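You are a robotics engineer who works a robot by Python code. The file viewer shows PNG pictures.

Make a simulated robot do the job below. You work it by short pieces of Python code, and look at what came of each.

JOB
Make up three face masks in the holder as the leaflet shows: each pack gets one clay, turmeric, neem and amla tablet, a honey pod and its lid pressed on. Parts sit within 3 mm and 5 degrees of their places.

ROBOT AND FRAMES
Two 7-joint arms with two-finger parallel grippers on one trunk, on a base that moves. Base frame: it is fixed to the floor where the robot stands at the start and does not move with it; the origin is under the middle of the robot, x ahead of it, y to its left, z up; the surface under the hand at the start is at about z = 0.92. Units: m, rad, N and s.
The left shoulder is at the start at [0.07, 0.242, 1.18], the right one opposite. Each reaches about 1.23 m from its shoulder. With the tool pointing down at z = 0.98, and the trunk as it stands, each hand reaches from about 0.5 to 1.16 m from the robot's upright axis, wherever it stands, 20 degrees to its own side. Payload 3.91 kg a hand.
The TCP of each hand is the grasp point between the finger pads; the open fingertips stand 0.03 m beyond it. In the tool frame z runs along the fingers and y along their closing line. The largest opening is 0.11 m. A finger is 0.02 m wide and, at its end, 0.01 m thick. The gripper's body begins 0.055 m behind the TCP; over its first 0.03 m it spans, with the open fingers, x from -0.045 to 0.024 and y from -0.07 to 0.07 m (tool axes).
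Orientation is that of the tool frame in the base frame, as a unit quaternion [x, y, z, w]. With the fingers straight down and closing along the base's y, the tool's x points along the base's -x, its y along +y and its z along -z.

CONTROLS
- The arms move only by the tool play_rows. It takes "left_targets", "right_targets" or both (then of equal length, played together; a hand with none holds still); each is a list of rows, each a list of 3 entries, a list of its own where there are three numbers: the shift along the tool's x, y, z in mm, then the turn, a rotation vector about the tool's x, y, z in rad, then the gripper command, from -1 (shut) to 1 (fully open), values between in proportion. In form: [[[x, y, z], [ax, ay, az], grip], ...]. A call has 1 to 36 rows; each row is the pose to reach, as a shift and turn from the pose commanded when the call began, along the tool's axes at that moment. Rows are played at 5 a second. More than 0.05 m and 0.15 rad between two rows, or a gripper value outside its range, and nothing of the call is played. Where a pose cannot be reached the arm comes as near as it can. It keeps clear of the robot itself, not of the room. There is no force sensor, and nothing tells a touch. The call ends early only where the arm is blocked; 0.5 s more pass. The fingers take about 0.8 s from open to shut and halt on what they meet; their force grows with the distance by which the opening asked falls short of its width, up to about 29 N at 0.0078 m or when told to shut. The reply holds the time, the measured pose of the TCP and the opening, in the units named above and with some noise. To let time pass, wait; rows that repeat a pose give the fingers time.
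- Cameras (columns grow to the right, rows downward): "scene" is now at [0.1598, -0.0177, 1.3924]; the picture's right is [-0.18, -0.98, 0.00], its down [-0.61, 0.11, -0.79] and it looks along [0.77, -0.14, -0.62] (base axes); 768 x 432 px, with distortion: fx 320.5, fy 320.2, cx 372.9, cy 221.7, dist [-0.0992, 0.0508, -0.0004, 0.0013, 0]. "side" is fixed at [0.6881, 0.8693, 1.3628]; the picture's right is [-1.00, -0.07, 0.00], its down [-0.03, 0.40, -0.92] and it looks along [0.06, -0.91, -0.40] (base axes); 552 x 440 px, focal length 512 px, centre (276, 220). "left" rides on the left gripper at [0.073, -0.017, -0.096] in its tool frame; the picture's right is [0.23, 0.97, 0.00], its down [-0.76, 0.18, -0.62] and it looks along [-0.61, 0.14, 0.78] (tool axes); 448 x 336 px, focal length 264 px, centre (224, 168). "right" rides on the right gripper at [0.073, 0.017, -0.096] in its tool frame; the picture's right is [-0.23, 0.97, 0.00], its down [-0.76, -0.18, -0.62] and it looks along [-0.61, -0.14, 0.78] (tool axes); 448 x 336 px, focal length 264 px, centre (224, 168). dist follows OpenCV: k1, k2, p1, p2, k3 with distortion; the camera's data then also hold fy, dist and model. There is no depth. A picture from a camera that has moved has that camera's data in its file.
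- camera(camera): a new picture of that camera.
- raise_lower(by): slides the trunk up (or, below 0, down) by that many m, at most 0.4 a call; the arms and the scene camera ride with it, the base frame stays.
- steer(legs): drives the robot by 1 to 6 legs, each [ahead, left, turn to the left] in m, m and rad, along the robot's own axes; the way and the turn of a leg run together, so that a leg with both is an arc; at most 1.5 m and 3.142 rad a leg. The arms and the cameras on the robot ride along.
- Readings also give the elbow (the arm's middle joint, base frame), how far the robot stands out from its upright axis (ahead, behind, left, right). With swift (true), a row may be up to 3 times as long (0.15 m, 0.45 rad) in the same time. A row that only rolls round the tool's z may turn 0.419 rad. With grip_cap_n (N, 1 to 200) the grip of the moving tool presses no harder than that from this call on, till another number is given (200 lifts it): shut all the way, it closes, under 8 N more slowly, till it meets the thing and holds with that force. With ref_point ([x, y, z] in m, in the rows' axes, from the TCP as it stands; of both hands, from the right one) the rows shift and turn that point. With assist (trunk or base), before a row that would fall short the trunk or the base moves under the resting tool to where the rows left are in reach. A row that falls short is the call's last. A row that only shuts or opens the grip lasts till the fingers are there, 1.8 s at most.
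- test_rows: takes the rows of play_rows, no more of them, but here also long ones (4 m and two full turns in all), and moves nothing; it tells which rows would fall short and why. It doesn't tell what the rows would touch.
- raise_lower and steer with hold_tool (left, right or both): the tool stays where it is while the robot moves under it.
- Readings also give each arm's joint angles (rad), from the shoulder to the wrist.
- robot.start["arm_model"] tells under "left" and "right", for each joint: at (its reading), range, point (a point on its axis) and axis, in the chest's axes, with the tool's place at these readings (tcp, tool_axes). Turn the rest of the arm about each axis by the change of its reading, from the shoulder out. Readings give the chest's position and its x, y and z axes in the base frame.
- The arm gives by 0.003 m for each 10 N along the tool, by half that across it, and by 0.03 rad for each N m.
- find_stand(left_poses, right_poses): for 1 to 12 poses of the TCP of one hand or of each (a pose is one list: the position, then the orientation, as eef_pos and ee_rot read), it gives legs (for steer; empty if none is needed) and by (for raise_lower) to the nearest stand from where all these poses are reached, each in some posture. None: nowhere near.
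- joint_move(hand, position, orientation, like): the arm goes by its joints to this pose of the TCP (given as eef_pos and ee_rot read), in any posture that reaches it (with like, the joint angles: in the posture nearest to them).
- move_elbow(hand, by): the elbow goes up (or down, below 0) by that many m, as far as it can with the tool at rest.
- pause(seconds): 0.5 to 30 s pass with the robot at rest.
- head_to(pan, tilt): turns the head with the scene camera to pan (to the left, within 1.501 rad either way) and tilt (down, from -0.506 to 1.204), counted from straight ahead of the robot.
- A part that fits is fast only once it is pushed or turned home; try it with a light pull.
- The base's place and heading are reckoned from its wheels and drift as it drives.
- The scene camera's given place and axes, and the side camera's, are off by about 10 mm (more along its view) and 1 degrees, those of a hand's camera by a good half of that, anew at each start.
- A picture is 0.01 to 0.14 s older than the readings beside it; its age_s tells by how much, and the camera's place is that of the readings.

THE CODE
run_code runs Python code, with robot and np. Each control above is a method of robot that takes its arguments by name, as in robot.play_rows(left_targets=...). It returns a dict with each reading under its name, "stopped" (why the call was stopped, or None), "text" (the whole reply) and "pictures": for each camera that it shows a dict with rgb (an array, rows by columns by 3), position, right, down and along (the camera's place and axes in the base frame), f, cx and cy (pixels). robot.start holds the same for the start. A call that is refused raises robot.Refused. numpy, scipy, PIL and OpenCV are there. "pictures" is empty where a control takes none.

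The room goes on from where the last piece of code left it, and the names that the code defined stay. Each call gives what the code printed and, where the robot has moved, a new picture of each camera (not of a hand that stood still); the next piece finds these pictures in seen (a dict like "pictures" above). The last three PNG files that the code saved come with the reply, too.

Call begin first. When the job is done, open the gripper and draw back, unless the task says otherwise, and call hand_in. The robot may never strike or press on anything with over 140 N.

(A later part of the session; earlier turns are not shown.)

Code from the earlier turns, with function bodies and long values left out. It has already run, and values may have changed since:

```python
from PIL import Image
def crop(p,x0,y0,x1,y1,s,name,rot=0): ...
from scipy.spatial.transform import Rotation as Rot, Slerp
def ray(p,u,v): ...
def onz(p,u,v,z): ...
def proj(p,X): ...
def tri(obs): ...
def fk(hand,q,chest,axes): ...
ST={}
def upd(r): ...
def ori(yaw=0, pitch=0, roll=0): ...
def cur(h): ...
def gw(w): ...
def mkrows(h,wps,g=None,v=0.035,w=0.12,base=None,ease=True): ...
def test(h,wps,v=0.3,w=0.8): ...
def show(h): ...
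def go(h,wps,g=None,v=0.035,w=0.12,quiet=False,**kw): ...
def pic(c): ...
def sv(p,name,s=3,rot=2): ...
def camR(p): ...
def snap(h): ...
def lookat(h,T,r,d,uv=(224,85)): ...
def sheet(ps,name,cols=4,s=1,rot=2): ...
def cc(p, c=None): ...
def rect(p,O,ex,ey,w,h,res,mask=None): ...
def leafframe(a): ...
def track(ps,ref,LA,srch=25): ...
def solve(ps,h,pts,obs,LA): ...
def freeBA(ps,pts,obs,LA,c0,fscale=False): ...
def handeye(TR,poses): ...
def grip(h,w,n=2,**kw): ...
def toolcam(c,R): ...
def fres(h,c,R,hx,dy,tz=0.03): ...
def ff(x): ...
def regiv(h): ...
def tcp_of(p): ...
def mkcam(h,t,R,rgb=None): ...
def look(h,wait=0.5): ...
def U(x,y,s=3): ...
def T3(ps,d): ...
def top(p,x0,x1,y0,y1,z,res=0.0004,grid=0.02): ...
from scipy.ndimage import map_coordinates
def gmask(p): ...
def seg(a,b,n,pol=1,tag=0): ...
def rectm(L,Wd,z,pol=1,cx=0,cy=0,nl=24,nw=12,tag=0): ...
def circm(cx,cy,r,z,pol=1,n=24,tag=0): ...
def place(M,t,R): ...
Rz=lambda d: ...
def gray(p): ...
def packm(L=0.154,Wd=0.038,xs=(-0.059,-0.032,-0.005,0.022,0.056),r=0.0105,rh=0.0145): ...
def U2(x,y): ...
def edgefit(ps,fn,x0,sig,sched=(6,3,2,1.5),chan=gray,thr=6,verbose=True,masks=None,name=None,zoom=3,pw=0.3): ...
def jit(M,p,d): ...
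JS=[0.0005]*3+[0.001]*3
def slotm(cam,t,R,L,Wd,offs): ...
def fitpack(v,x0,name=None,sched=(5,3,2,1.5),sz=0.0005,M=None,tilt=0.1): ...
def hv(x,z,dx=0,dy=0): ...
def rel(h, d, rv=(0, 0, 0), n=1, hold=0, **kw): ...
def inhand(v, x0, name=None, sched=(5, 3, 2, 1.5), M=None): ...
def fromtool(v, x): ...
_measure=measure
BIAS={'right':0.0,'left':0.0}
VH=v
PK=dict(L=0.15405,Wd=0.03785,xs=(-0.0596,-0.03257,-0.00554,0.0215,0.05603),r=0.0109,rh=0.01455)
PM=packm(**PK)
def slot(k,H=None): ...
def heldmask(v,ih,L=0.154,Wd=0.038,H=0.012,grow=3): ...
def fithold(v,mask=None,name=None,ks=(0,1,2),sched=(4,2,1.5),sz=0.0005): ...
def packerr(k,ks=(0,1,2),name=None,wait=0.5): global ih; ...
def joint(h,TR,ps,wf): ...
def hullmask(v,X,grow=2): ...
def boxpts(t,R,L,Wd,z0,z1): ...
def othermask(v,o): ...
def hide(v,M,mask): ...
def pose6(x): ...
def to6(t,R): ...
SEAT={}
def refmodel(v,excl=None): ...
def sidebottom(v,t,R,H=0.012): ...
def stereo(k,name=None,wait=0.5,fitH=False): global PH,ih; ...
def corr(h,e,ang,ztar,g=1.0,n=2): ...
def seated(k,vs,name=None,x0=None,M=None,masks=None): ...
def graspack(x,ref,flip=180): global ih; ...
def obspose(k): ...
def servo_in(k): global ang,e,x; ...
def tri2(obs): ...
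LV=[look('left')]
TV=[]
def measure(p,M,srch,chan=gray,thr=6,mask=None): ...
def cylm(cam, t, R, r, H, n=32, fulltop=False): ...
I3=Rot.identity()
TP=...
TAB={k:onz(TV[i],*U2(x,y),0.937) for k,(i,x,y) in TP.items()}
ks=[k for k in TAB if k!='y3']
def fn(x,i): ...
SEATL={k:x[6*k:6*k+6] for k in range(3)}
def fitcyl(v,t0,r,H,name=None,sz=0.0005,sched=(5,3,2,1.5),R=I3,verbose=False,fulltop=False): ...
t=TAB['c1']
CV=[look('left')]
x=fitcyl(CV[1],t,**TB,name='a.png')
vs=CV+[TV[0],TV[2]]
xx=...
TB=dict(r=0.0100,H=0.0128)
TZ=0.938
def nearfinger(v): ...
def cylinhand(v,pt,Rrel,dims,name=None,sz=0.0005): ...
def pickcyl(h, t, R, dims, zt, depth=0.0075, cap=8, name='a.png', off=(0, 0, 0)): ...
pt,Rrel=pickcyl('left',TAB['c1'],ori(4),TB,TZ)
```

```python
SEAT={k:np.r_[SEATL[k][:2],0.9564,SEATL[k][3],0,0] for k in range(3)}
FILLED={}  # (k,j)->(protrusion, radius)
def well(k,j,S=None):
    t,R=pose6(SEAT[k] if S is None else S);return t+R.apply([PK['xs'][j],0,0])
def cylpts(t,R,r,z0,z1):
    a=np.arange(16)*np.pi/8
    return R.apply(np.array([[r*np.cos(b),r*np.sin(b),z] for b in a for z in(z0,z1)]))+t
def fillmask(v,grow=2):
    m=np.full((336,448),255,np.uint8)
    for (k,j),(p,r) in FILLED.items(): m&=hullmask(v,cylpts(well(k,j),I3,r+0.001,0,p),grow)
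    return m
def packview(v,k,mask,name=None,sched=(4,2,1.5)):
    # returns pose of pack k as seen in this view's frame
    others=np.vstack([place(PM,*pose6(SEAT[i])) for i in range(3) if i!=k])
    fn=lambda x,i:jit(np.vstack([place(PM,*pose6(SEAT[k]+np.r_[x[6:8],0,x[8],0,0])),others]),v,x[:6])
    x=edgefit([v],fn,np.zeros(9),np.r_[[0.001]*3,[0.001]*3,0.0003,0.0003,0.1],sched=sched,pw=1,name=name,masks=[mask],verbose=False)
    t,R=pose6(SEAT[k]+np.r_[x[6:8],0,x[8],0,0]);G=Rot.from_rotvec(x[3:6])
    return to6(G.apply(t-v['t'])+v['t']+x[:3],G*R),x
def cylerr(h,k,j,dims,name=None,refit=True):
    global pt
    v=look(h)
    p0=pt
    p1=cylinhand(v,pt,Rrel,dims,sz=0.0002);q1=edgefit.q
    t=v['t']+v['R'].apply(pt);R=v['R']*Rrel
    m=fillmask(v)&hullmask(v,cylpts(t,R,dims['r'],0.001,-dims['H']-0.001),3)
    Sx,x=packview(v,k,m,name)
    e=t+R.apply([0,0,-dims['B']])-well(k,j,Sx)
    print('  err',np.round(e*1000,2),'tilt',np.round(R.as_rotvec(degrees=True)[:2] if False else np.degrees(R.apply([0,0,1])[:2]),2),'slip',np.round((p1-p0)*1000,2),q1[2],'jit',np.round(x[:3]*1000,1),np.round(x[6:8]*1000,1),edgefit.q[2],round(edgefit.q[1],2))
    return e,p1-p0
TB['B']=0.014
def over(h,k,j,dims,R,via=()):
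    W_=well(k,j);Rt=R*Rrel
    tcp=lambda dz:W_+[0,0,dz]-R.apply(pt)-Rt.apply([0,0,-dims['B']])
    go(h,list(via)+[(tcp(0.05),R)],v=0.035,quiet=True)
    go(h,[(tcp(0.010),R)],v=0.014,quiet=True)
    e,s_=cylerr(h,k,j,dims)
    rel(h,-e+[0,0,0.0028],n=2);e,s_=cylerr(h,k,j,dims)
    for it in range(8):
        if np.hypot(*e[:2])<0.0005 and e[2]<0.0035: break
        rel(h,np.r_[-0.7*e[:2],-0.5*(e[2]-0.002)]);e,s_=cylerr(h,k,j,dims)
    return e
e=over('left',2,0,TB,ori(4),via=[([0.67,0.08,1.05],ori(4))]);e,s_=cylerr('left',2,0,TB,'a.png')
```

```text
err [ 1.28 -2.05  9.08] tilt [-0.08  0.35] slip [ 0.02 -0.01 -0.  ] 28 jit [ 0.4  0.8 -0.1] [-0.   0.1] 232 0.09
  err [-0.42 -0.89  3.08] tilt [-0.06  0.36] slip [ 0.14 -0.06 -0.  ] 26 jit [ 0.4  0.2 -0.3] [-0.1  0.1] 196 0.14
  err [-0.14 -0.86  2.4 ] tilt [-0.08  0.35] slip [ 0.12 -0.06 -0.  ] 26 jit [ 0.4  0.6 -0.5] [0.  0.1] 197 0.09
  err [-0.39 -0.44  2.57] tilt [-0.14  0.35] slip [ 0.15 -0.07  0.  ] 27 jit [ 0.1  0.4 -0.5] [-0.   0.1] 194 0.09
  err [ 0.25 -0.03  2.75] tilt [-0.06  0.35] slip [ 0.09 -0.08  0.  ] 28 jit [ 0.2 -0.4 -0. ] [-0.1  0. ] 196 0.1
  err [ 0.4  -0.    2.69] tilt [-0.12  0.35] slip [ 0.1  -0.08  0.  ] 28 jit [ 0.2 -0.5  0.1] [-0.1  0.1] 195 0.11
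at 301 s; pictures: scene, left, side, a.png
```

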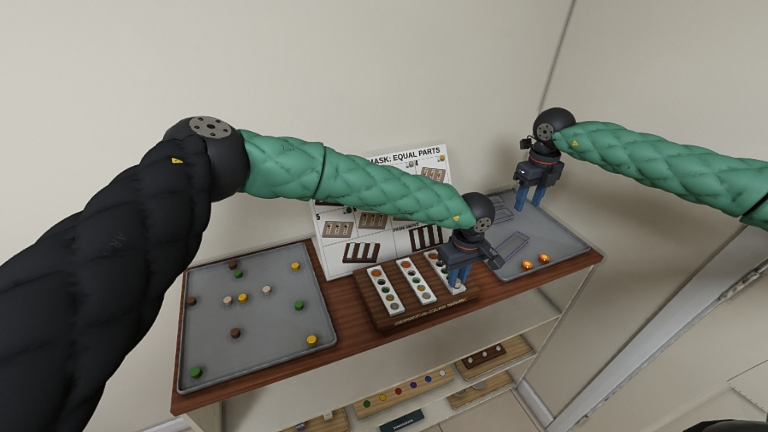

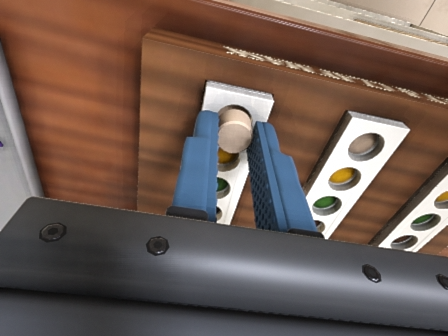

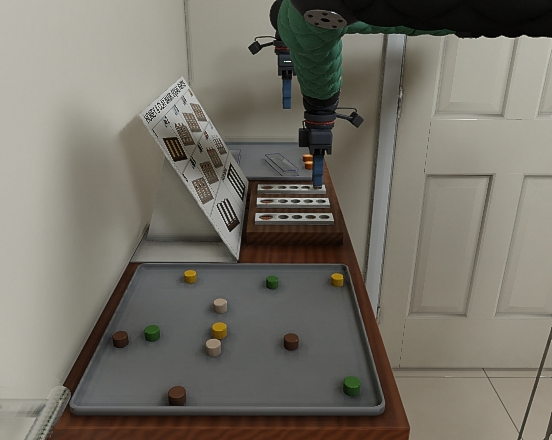

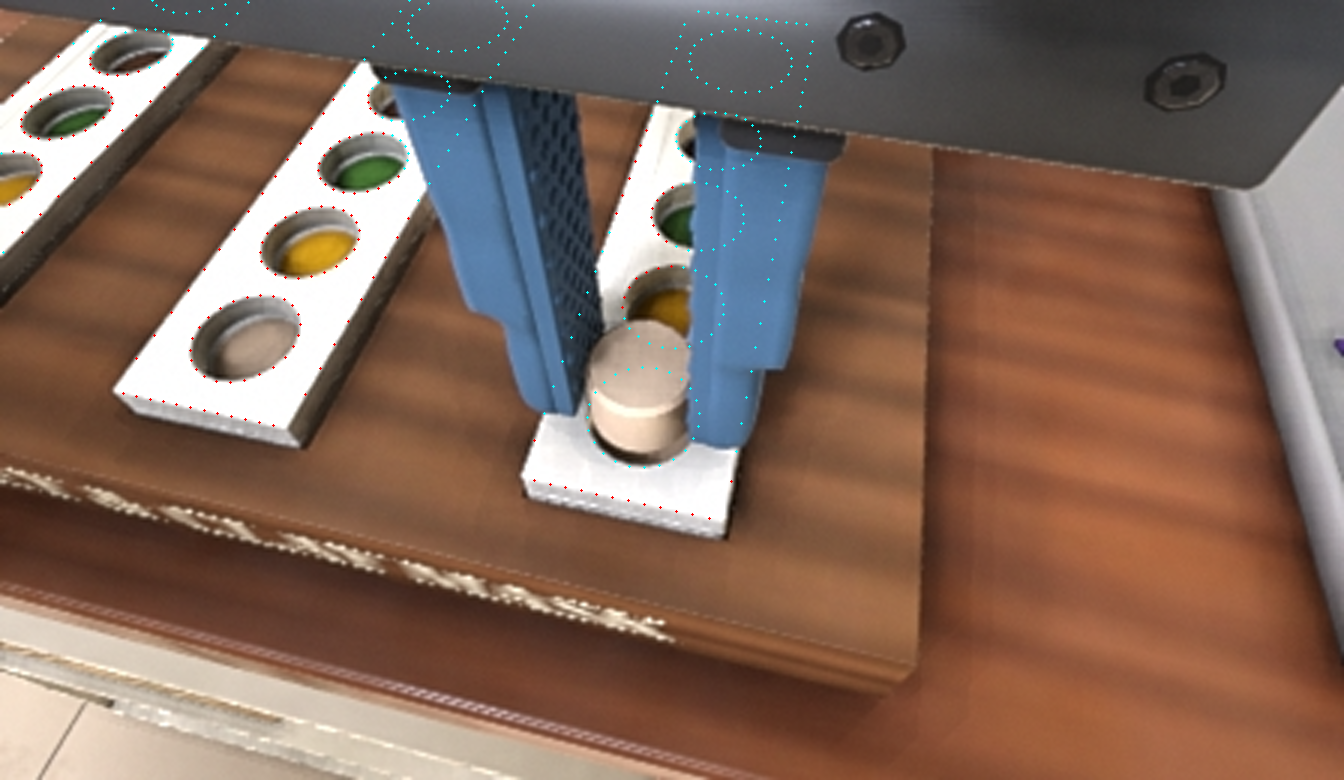

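```python
def insert(h,k,j,dims,e,R):
    tipgap=(pt[2]+dims['B']-0.03) if abs(R.apply([0,0,1])[2])>0.999 else None
    if tipgap is None:
        tips=R.apply([[0.01,0,0.03],[-0.01,0,0.03]])[:,2].min();tipgap=tips-(R.apply(pt)[2]-dims['B'])
    zend=-min(tipgap-0.0012,0.0062)
    rel(h,np.r_[-0.5*e[:2],-0.002-e[2]],n=2);e,s_=cylerr(h,k,j,dims)
    if np.linalg.norm(s_)>0.0007 or e[2]>-0.0006: print('CHECK');return False,e
    rel(h,np.r_[-0.5*e[:2],zend-e[2]],n=2);e,s_=cylerr(h,k,j,dims)
    if np.linalg.norm(s_)>0.0009: print('CHECK2');return False,e
    return True,e
def release(h,k,j,dims,name='a.png',w=None):
    grip(h,w or 2*dims['r']+0.012,2)
    rel(h,[0,0,0.025],n=3)
    FILLED[(k,j)]=(0.009,dims['r'])
    v=look(h);Sx,x=packview(v,k,fillmask(v));W_=well(k,j,Sx)
    y=edgefit([v],lambda x,i:cylm(v,x,I3,dims['r'],0.001,fulltop=False)[:20],W_+[0,0,0.007],[0.0005,0.001,0.003],sched=(4,2,1.5),pw=1,verbose=False)
    print(' placed rel. well',np.round((y-W_)*1000,2),edgefit.q)
    crop(v,130,20,330,190,4,name,2);return v
ok,e=insert('left',2,0,TB,e,ori(4))
if ok: v=release('left',2,0,TB)
```

```text
err [-0.72  0.33 -2.26] tilt [-0.13  0.36] slip [ 0.28 -0.14 -0.  ] 26 jit [0.8 0.3 0.2] [-0.2  0.1] 169 0.1
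  err [-0.17  0.27 -6.13] tilt [-0.13  0.37] slip [-0.03  0.01  0.  ] 17 jit [ 0.   0.4 -0. ] [-0.2  0.1] 154 0.12
 placed rel. well [-0.05  0.41  6.39] (20, 0.35860944074760626, 14)
at 306 s; pictures: scene, left, side, a.png
```

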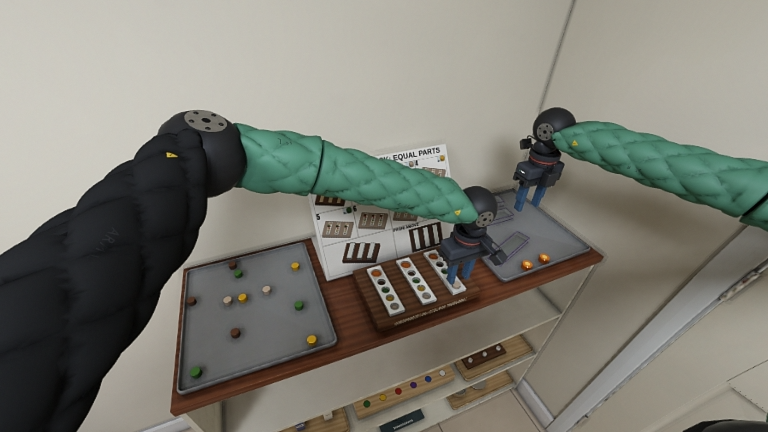

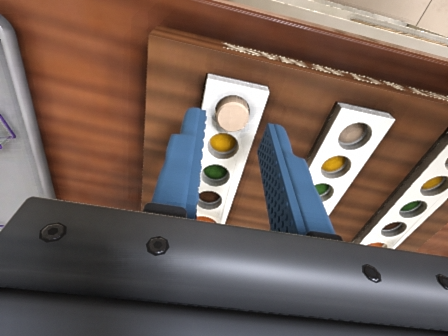

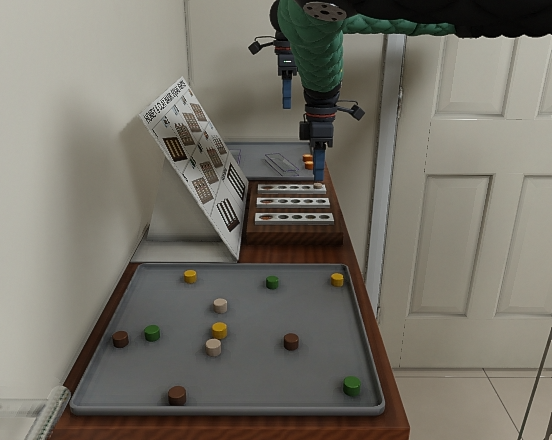

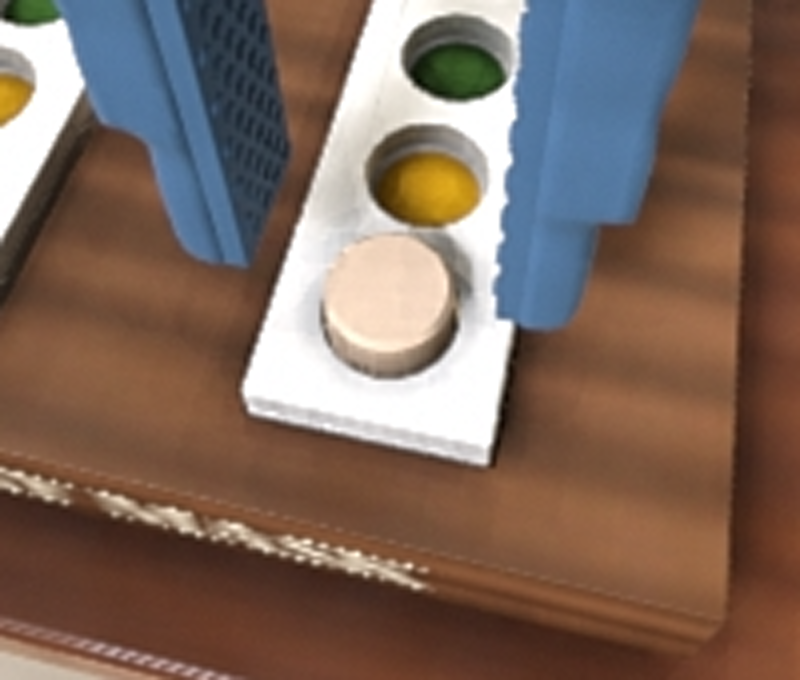

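```python
def fetch(nm,yaw=4,pitch=0,w=0.034,via=None):
    global pt,Rrel
    t=TAB[nm];R=ori(yaw,pitch);p,_=cur('left')
    hov=np.r_[t[:2],TZ]-R.apply([0,0,0.0225])
    wps=[(np.r_[p[:2],1.05],None)] if p[2]<1.04 else []
    if p[1]<0.1: wps+=[([0.68,0.15,1.05],ori(yaw/2+2,pitch))]
    wps+=list(via or [])+[(hov+[0,0,0.08],R)]
    go('left',wps,g=gw(w),quiet=True)
    go('left',[(hov+[0,0,0.028],R)],v=0.02)
    pt,Rrel=pickcyl('left',t,R,TB,TZ,name='b.png')
    assert 0.017<ST['left_width']<0.021
def put(k,j,pitch=0):
    R=ori(4,pitch);p,_=cur('left')
    via=[(np.r_[p[:2],1.04],None)]
    if p[0]>0.75: via+=[([0.74,max(p[1]-0.03,0.17),1.05],None)]
    via+=[([0.69,0.12,1.05],R)]
    e=over('left',k,j,TB,R,via=via)
    if np.hypot(*e[:2])>0.0008: print('not centred');return False
    ok,e=insert('left',k,j,TB,e,R)
    if ok: release('left',k,j,TB)
    return ok
fetch('c2');put(1,0)
```

```text
left [0.8058 0.2238 0.988 ] yaw,roll,pitch [ 4.24  0.01 -0.23] w 0.0342 elbow [0.6138, 0.6316, 1.4181] q [1.735, 0.499, -2.122, 1.796, -1.532, 1.075, -1.822]
Traceback (most recent call last):
  File "code57", line 23, in <module>
    fetch('c2');put(1,0)
    ~~~~~^^^^^^
  File "code57", line 11, in fetch
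    pt,Rrel=pickcyl('left',t,R,TB,TZ,name='b.png')
            ~~~~~~~^^^^^^^^^^^^^^^^^^^^^^^^^^^^^^^
  File "code54", line 16, in pickcyl
    v=look(h);x=fitcyl(v,np.r_[x[:2],zt],**dims,sz=0.0004);d=v['t']-tgt(x);dl=R.inv().apply(d)
                ~~~~~~^^^^^^^^^^^^^^^^^^^^^^^^^^^^^^^^^^^^
TypeError: fitcyl() got an unexpected keyword argument 'B'
at 312 s; pictures: scene, left, side
```

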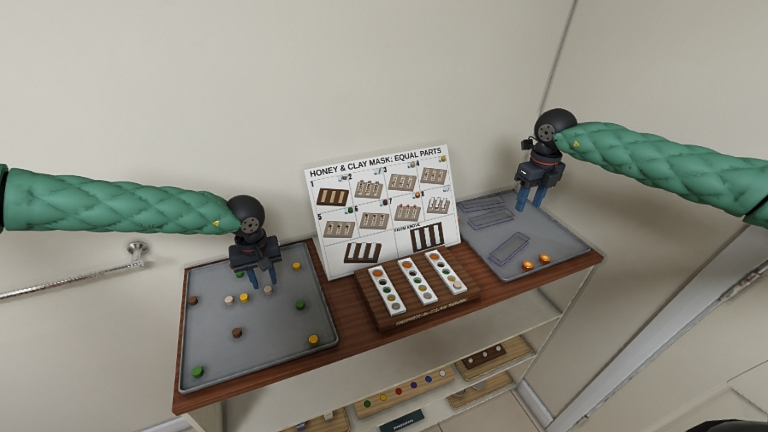

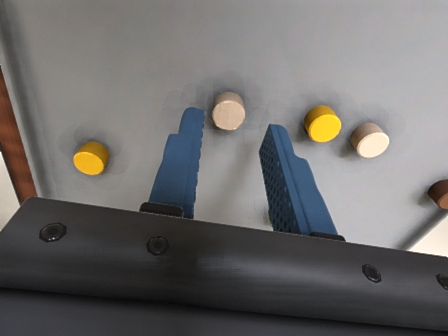

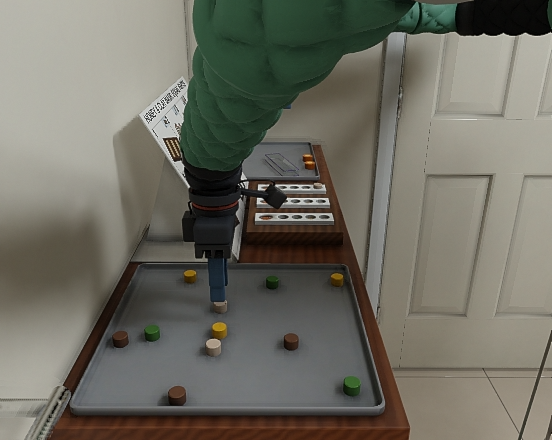

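```python
_fitcyl=fitcyl
def fitcyl(v,t0,r,H,B=None,**kw): return _fitcyl(v,t0,r,H,**kw)
v=look('left');TAB['y3']=fitcyl(v,np.r_[TAB['y3'][:2],TZ],**TB,sched=(8,4,2,1.5));print(TAB['y3'],edgefit.q)
pt,Rrel=pickcyl('left',TAB['c2'],ori(4),TB,TZ,name='b.png')
put(1,0)
```

```text
[0.87   0.1386 0.9381] (46, 0.22261687756634635, 45)
 pick rel [  0.5   2.  -27.8] (46, 0.16256458029674814, 42)
 pick rel [-0.1 -1.   1.7] (43, 0.18151533185619131, 41)
 pick rel [-0.5  0.5 -0.2] (44, 0.14307869118107724, 39)
 w 0.0193 0.0193 in hand [ 0.27  0.06 22.95] [ 0.32  0.09 22.96] (33, 0.19920452200886207, 23)
  err [ 0.81  1.31 10.96] tilt [-0.58  0.38] slip [ 0.01  0.03 -0.  ] 26 jit [ 0.4 -0.1 -0.5] [0.  0.1] 244 0.1
  err [-0.41  0.67  4.84] tilt [-0.53  0.39] slip [-0.06 -0.18  0.  ] 28 jit [-0.3  0.3  0.7] [0.1 0.1] 224 0.13
  err [-0.11 -0.21  3.14] tilt [-0.5   0.35] slip [ 0.   -0.09  0.  ] 27 jit [ 0.1 -0.2 -0.7] [0.1 0.1] 229 0.1
  err [-0.78 -0.09 -2.39] tilt [-0.61  0.32] slip [-0.15 -0.06  0.  ] 24 jit [ 0.5 -0.3  0.2] [0.  0.1] 221 0.13
  err [-0.4   0.45 -5.98] tilt [-0.53  0.3 ] slip [-0.09 -0.09  0.  ] 17 jit [ 0.3 -0.3  0.1] [0.  0.1] 207 0.13
 placed rel. well [-0.05  0.72  7.28] (20, 0.4162022396959443, 12)
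at 332 s; pictures: scene, left, side, b.png, a.png
```

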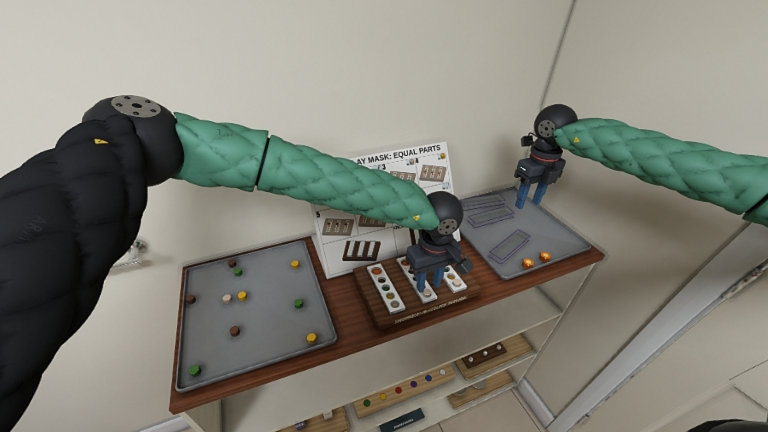

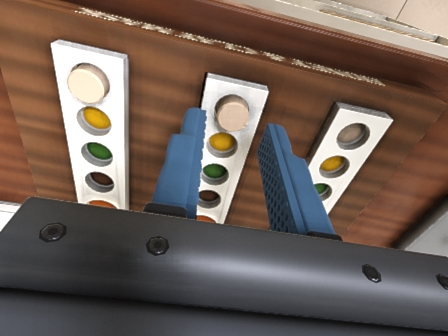

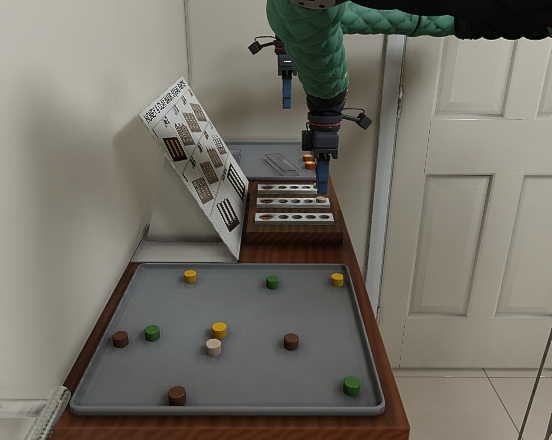

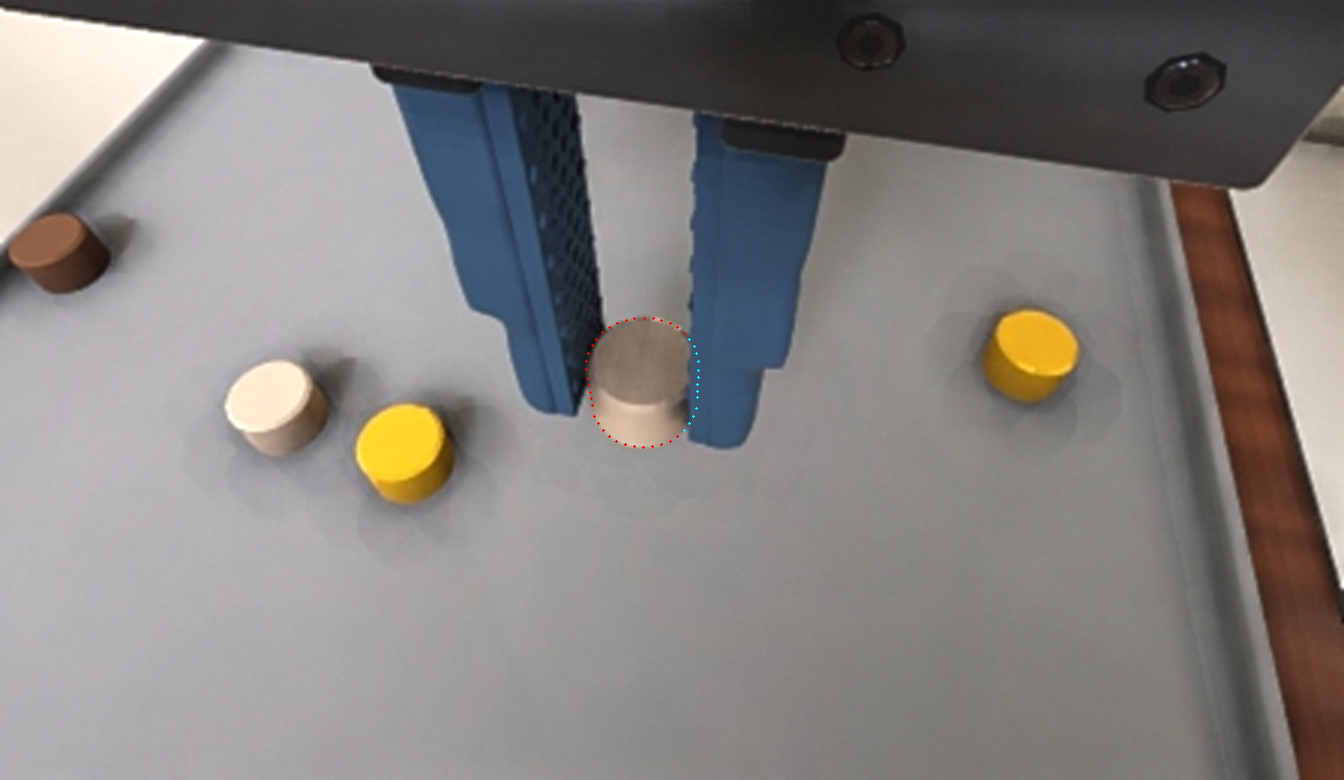

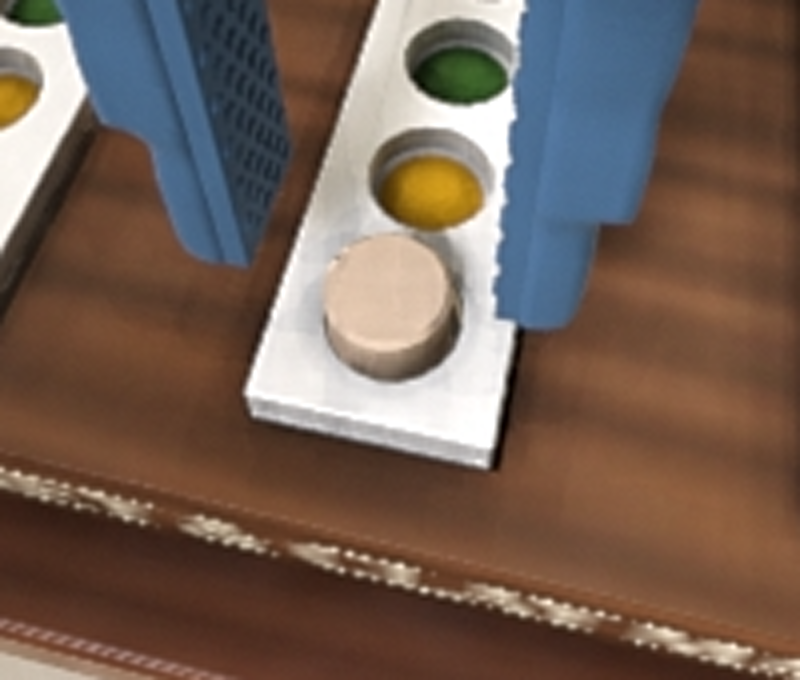

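```python
fetch('c3',60);put(0,0)
```

```text
left [0.7988 0.3207 0.9875] yaw,roll,pitch [60.26  0.1   0.06] w 0.0342 elbow [0.5726, 0.7026, 1.4334] q [1.799, 0.642, -2.203, 1.861, -1.531, 1.045, -0.941]
 pick rel [ -0.6  -1.4 -26.6] (46, 0.10833108776329248, 42)
 pick rel [-0.9 -0.7 -0.2] (46, 0.22258364479250636, 34)
 w 0.019 0.019 in hand [ 0.55  0.04 22.42] [ 0.54  0.12 22.43] (32, 0.17610312043921345, 27)
  err [-2.5  -0.49 10.34] tilt [-0.45  0.15] slip [ 0.   -0.13  0.  ] 25 jit [-0.4  0.3  0.1] [ 0.  -0.1] 144 0.16
  err [1.2  0.42 2.49] tilt [-0.41  0.16] slip [-0.11 -0.16 -0.  ] 29 jit [0.3 1.  0.1] [ 0.1 -0.1] 136 0.19
  err [-0.11  0.34  2.42] tilt [-0.49  0.11] slip [-0.13 -0.21 -0.  ] 29 jit [-0.3  0.7  0.5] [-0.  -0.1] 132 0.17
  err [-0.74 -0.93 -2.95] tilt [-0.42  0.14] slip [-0.37  0.03  0.  ] 19 jit [-0.1  0.4  0.8] [-0.  -0.1] 126 0.13
  err [ 0.23 -0.7  -4.96] tilt [-0.48  0.11] slip [-0.34  0.    0.01] 18 jit [ 0.1  0.8 -0.1] [ 0.1 -0.2] 122 0.19
 placed rel. well [-0.02  0.1   6.63] (20, 0.16600995317103082, 16)
at 355 s; pictures: scene, left, side, b.png, a.png
```

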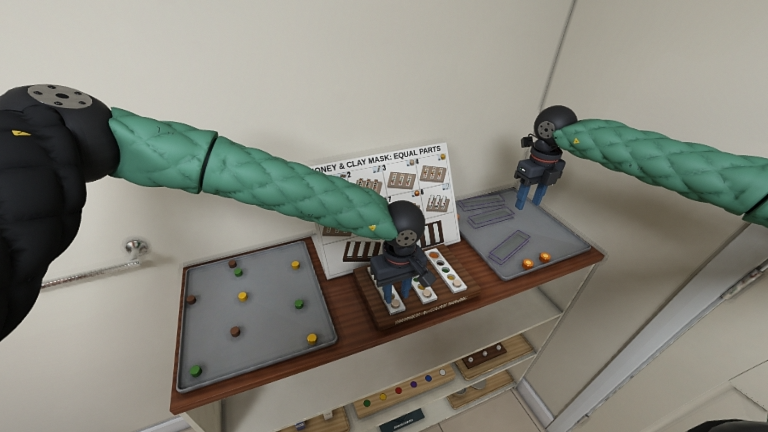

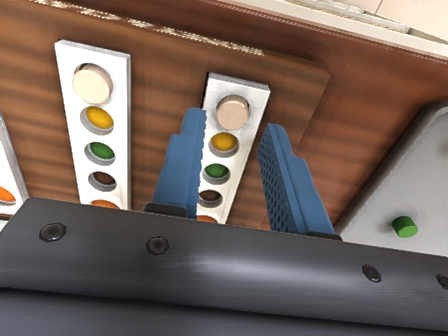

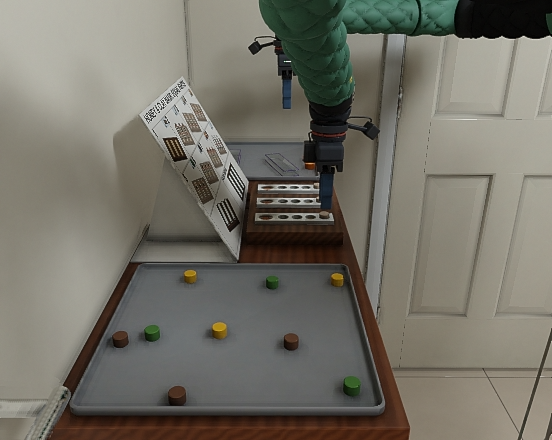

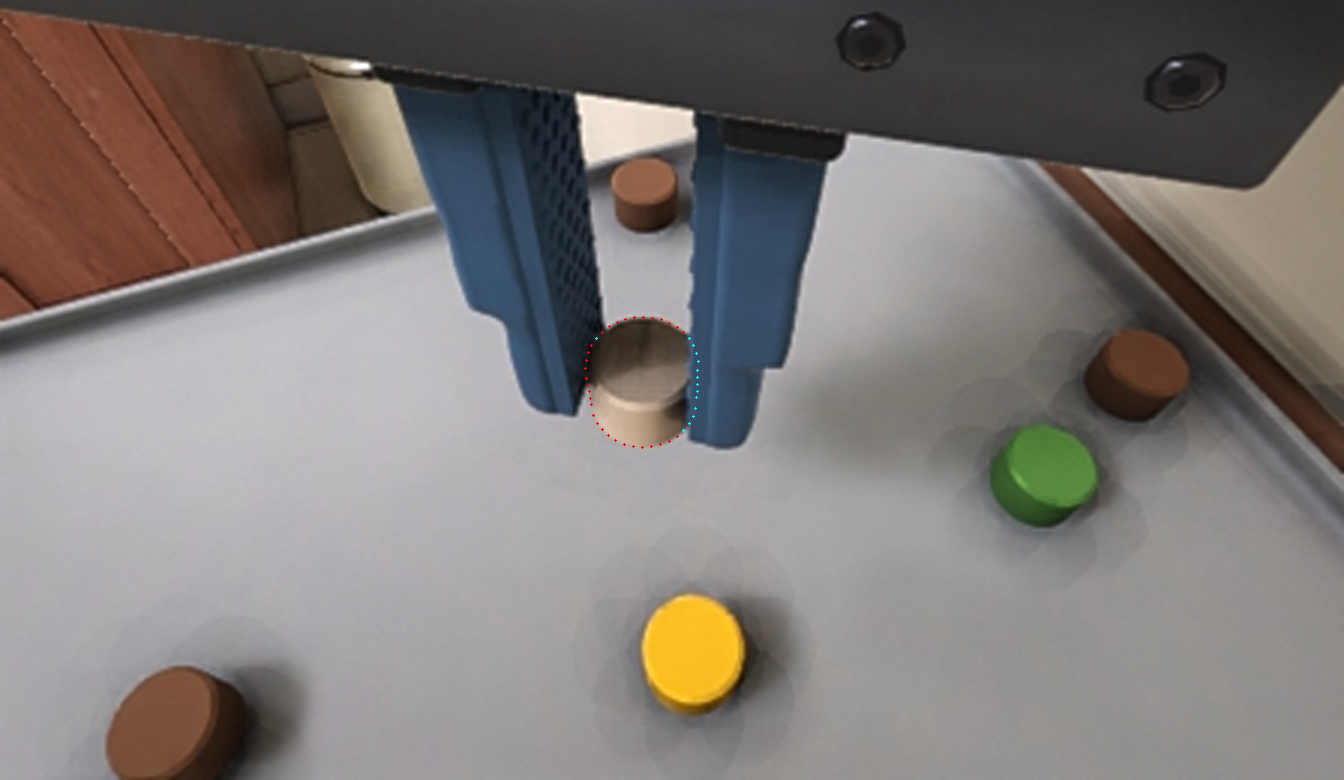

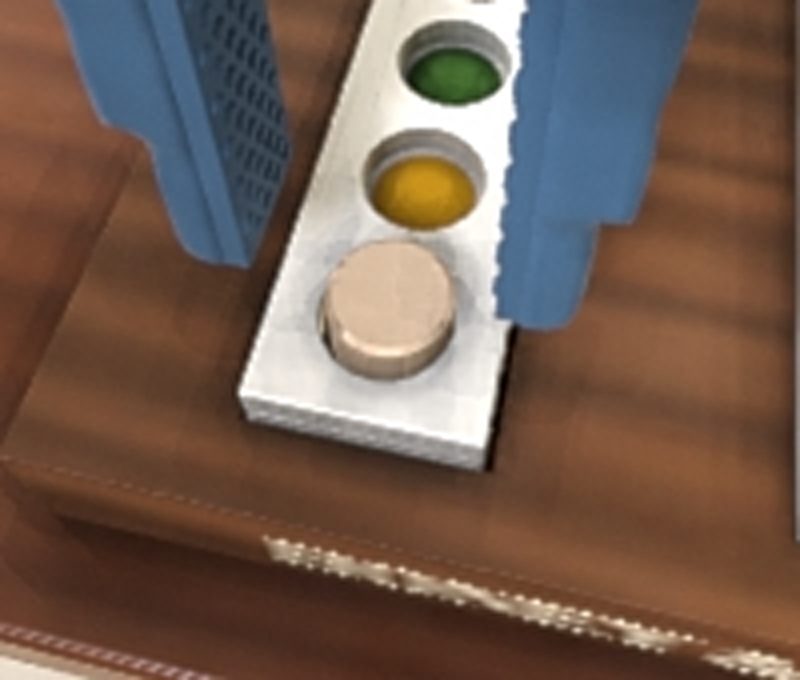

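```python
fetch('y2',4);put(2,1)
robot.head_to(pan=1.2,tilt=0.45);LW=pic('scene');sv(LW,'c.png',1.5,0);robot.head_to(pan=-0.15,tilt=0.7);
```

```text
left [0.7934 0.2799 0.9859] yaw,roll,pitch [ 4.24 -0.34 -0.13] w 0.034 elbow [0.5915, 0.6832, 1.4186] q [1.761, 0.6, -2.154, 1.859, -1.55, 1.063, -1.864]
 pick rel [  2.7  -0.8 -25.6] (46, 0.12558428934223945, 42)
 pick rel [-1.7 -0.5 -0.6] (46, 0.22946285334826824, 39)
 pick rel [ 0.7 -0.4  0.2] (46, 0.14385931879489466, 42)
 w 0.0192 0.0192 in hand [-0.17  0.04 22.35] [-0.16 -0.01 22.36] (32, 0.26739889499621383, 29)
  err [ 1.69 -2.07 10.58] tilt [-0.45 -0.13] slip [ 0.06  0.04 -0.01] 23 jit [ 0.2  0.8 -0.4] [-0.2  0. ] 232 0.14
  err [-1.42 -0.4   2.82] tilt [-0.52 -0.07] slip [ 0.04 -0.01 -0.01] 23 jit [0.5 0.5 0.2] [-0.2 -0. ] 195 0.17
  err [-0.37 -0.12  2.07] tilt [-0.49 -0.13] slip [ 0.08  0.01 -0.01] 22 jit [ 0.5  0.2 -0.6] [-0.2  0. ] 194 0.13
  err [-0.34 -0.45 -2.21] tilt [-0.51 -0.12] slip [-0.21  0.09 -0.01] 26 jit [-0.3  0.5 -0.5] [-0.3  0. ] 186 0.16
  err [ 0.37  0.1  -4.89] tilt [-0.55 -0.09] slip [-0.41  0.18 -0.  ] 19 jit [-0.3  0.5  0.4] [-0.2  0. ] 180 0.15
 placed rel. well [0.02 0.23 7.13] (20, 0.3411844366628098, 15)
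at 383 s; pictures: scene, left, side, b.png, a.png, c.png
```

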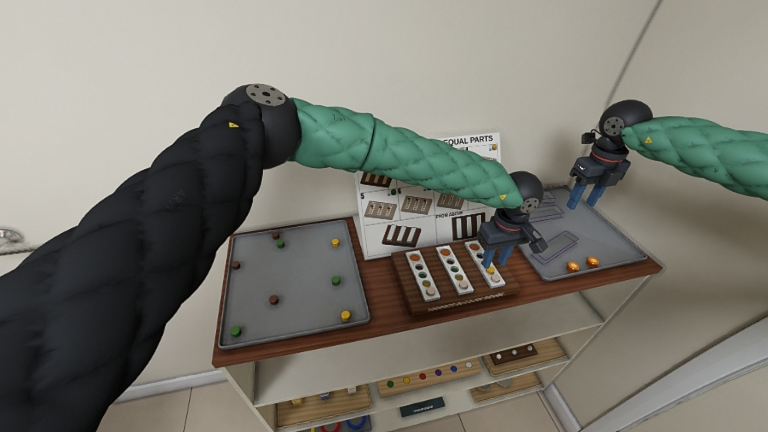

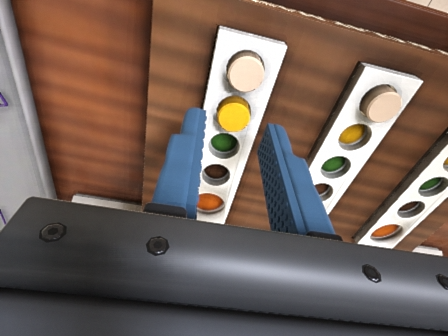

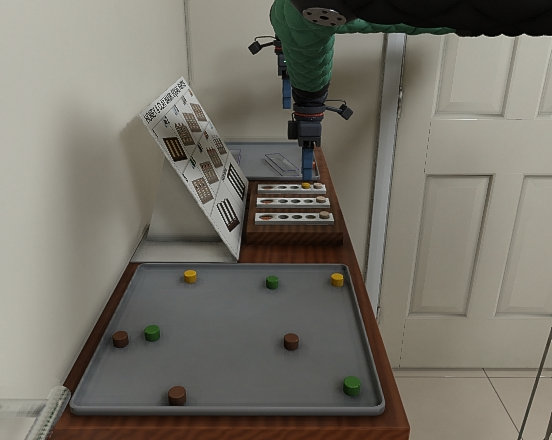

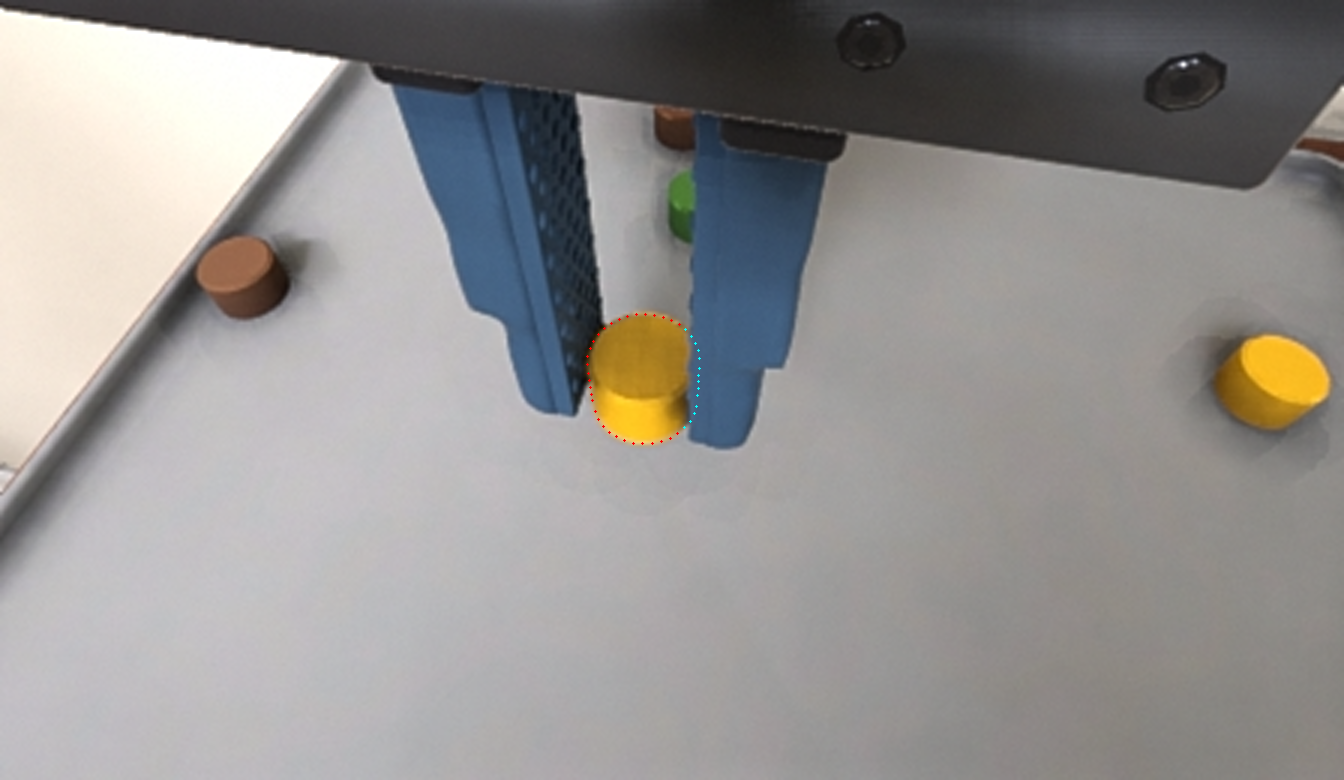

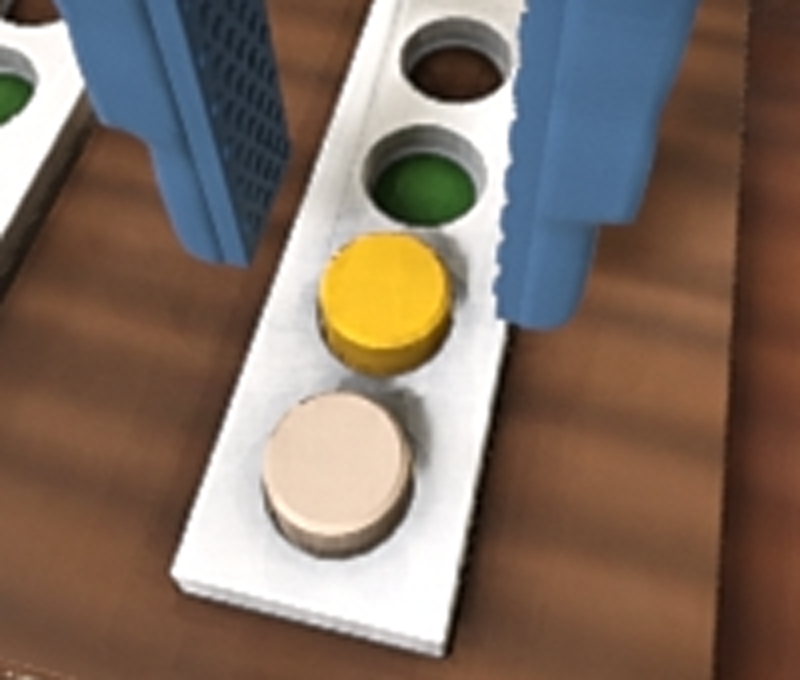

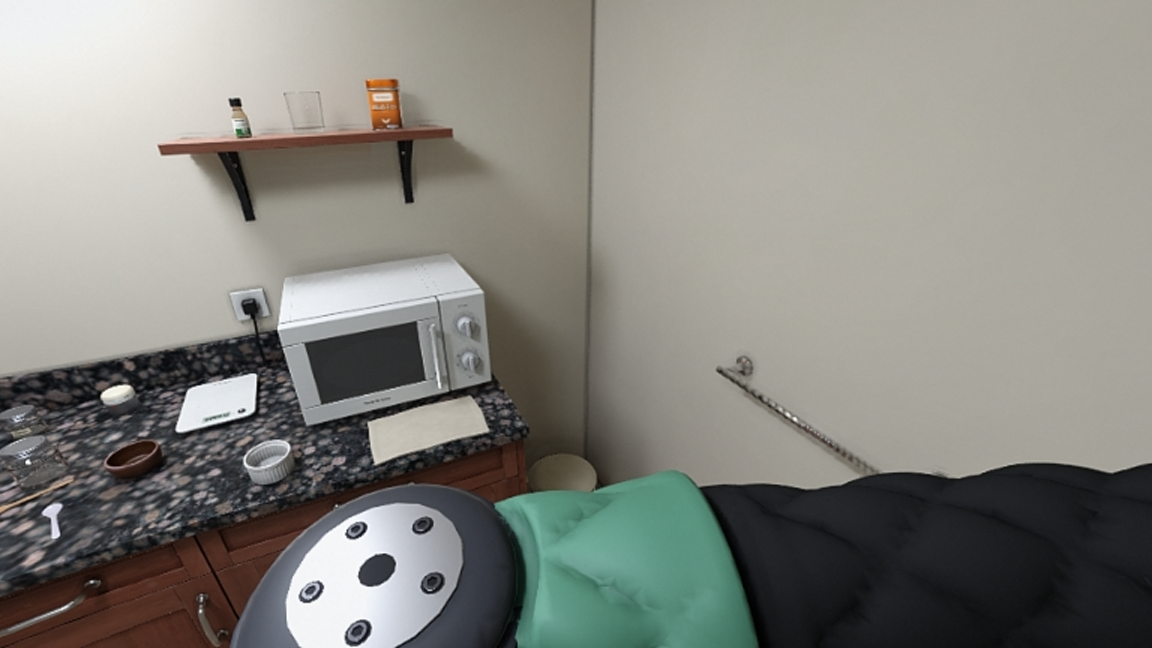

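```python
go('left',[([0.68,-0.22,1.05],None),([0.635,0.13,1.05],ori(4))],g=gw(0.06))
v=look('left');TAB['y1']=fitcyl(v,np.r_[TAB['y1'][:2],TZ],**TB,sched=(8,4,2,1.5));print(TAB['y1'],edgefit.q)
Image.fromarray(np.hstack([top(v,0.56,0.72,0.06,0.22,0.933,0.00025),top(TV[0],0.56,0.72,0.30,0.46,0.933,0.00025)])).save('a.png')
Image.fromarray(top(TV[1],0.76,1.02,0.02,0.48,0.933,0.0004)).save('b.png')
test('left',[([0.80,0.18,1.05],ori(-45,12)),([0.87,0.139,1.05],ori(-45,12)),([0.87,0.139,0.96],ori(-45,12))]);
```

```text
left [0.6378 0.1307 1.0535] yaw,roll,pitch [ 4.24 -0.22 -0.12] w 0.0604 elbow [0.6262, 0.5792, 1.4766] q [1.834, 0.4, -2.08, 2.122, -1.576, 1.098, -1.407]
[0.6294 0.1324 0.938 ] (43, 0.4503390612607516, 26)
every row is in reach
at 387 s; pictures: scene, left, side, a.png, b.png
```

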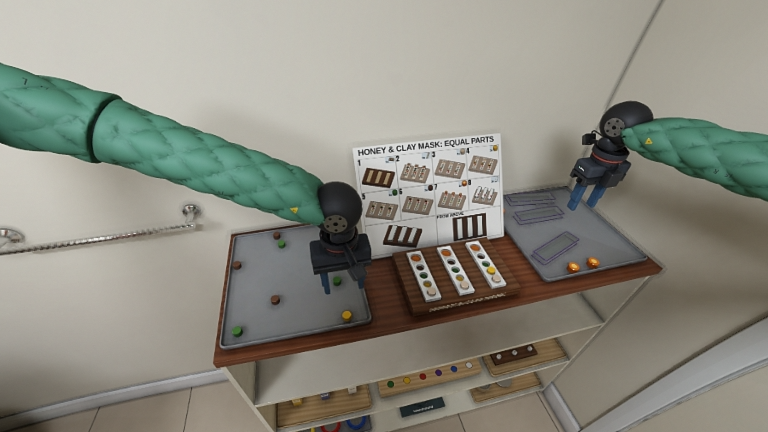

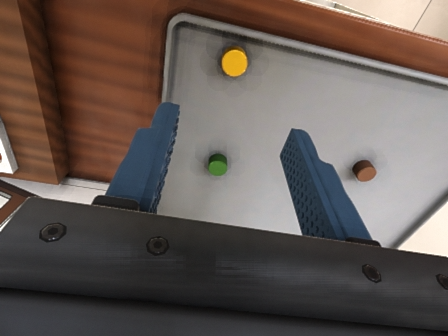

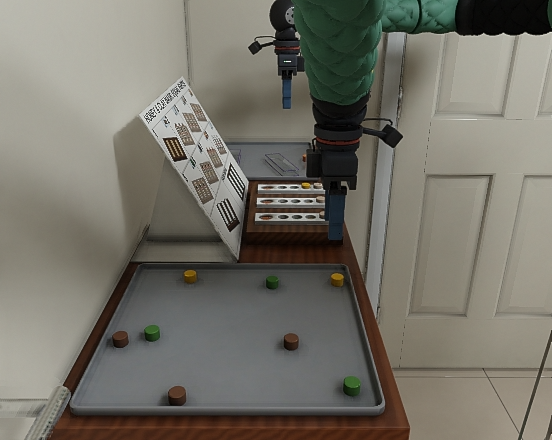

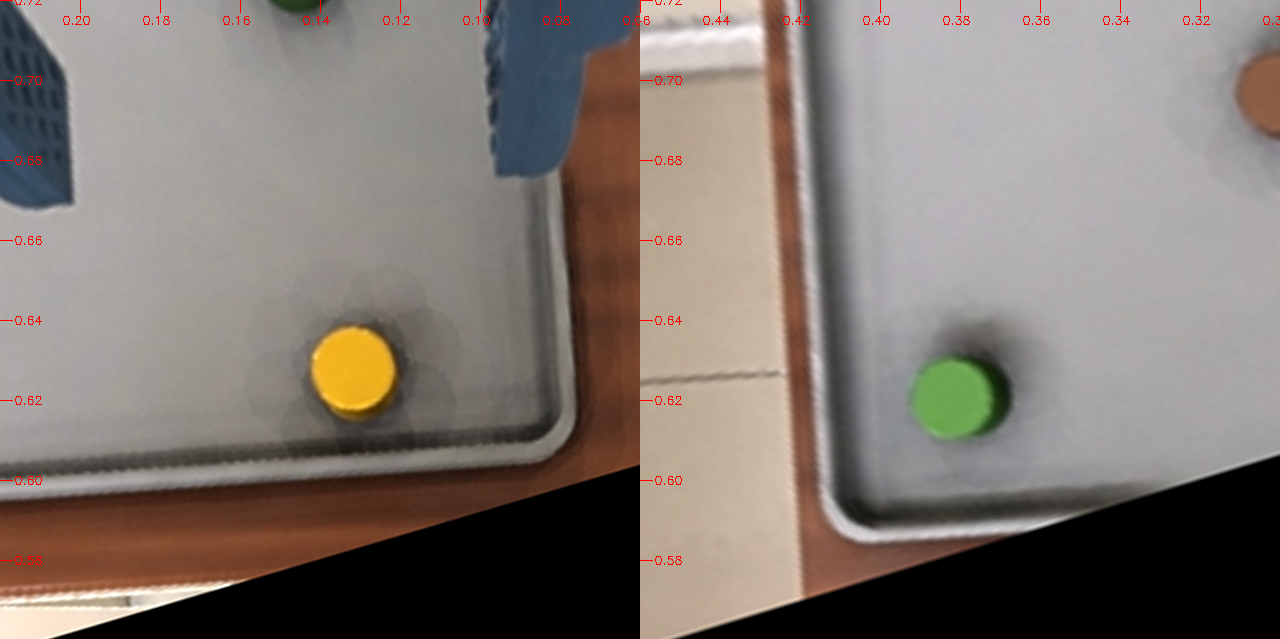

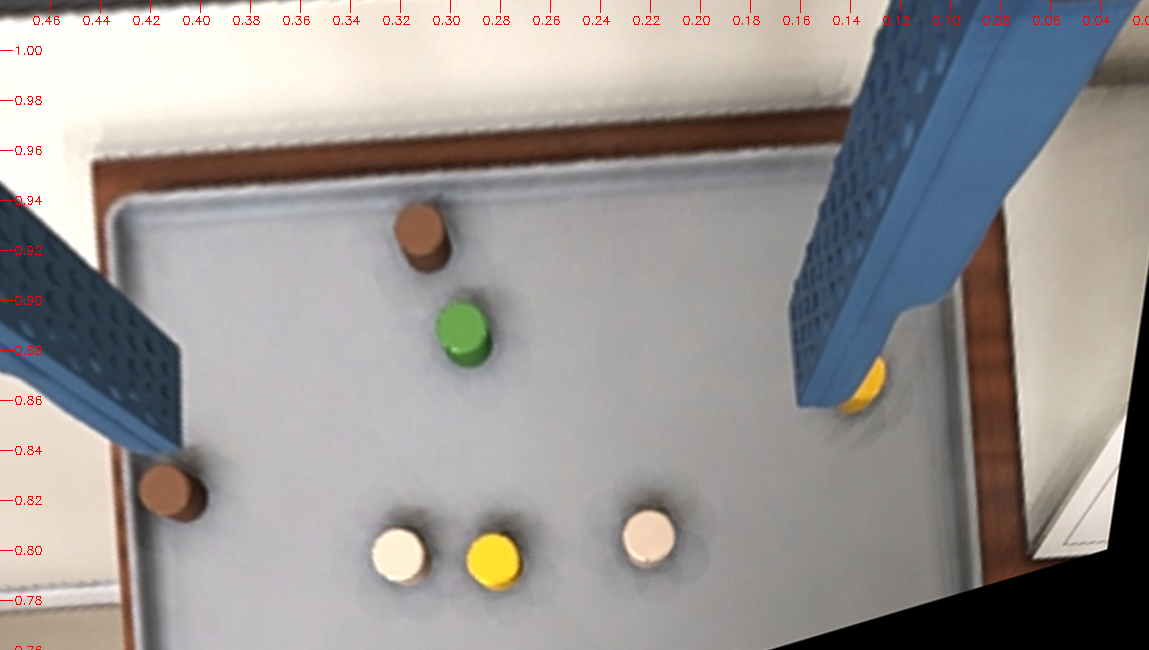

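```python
TAB['y1']=np.array([0.628,0.1317,TZ]);fetch('y1',4);put(1,1)
```

```text
left [0.6276 0.1317 0.9859] yaw,roll,pitch [ 4.24 -0.11 -0.12] w 0.0362 elbow [0.6421, 0.5705, 1.4307] q [1.751, 0.372, -2.138, 2.105, -1.693, 1.051, -1.353]
 pick rel [ -0.7  -0.  -25. ] (46, 0.17570252600605674, 43)
 pick rel [-0.  -0.7 -0.6] (46, 0.13383170028458918, 45)
 w 0.0191 0.0191 in hand [ 0.35  0.07 22.76] [ 0.44  0.02 22.8 ] (33, 0.30804626475550234, 27)
  err [ 0.35 -2.5   9.03] tilt [-0.29  0.49] slip [ 0.06  0.05 -0.01] 24 jit [-0.4  0.6  0.4] [0.1 0.2] 261 0.13
  err [-0.66  1.18  2.58] tilt [-0.32  0.52] slip [ 0.04 -0.09 -0.  ] 28 jit [-0.5 -0.4 -0.3] [0.1 0.2] 233 0.14
  err [-0.13  0.22  2.25] tilt [-0.32  0.53] slip [ 0.1   0.02 -0.  ] 24 jit [-0.  -0.7 -0.5] [0.  0.2] 238 0.13
  err [ 0.    0.34 -1.6 ] tilt [-0.28  0.46] slip [-0.02 -0.06 -0.  ] 23 jit [ 0.6  0.4 -0.6] [0.1 0.2] 235 0.13
  err [ 0.65  0.5  -5.11] tilt [-0.32  0.52] slip [-0.1   0.05 -0.  ] 22 jit [-0.3  0.7 -0.5] [0.  0.2] 223 0.14
 placed rel. well [0.04 0.31 7.72] (20, 0.4593899627114727, 14)
at 407 s; pictures: scene, left, side, b.png, a.png
```

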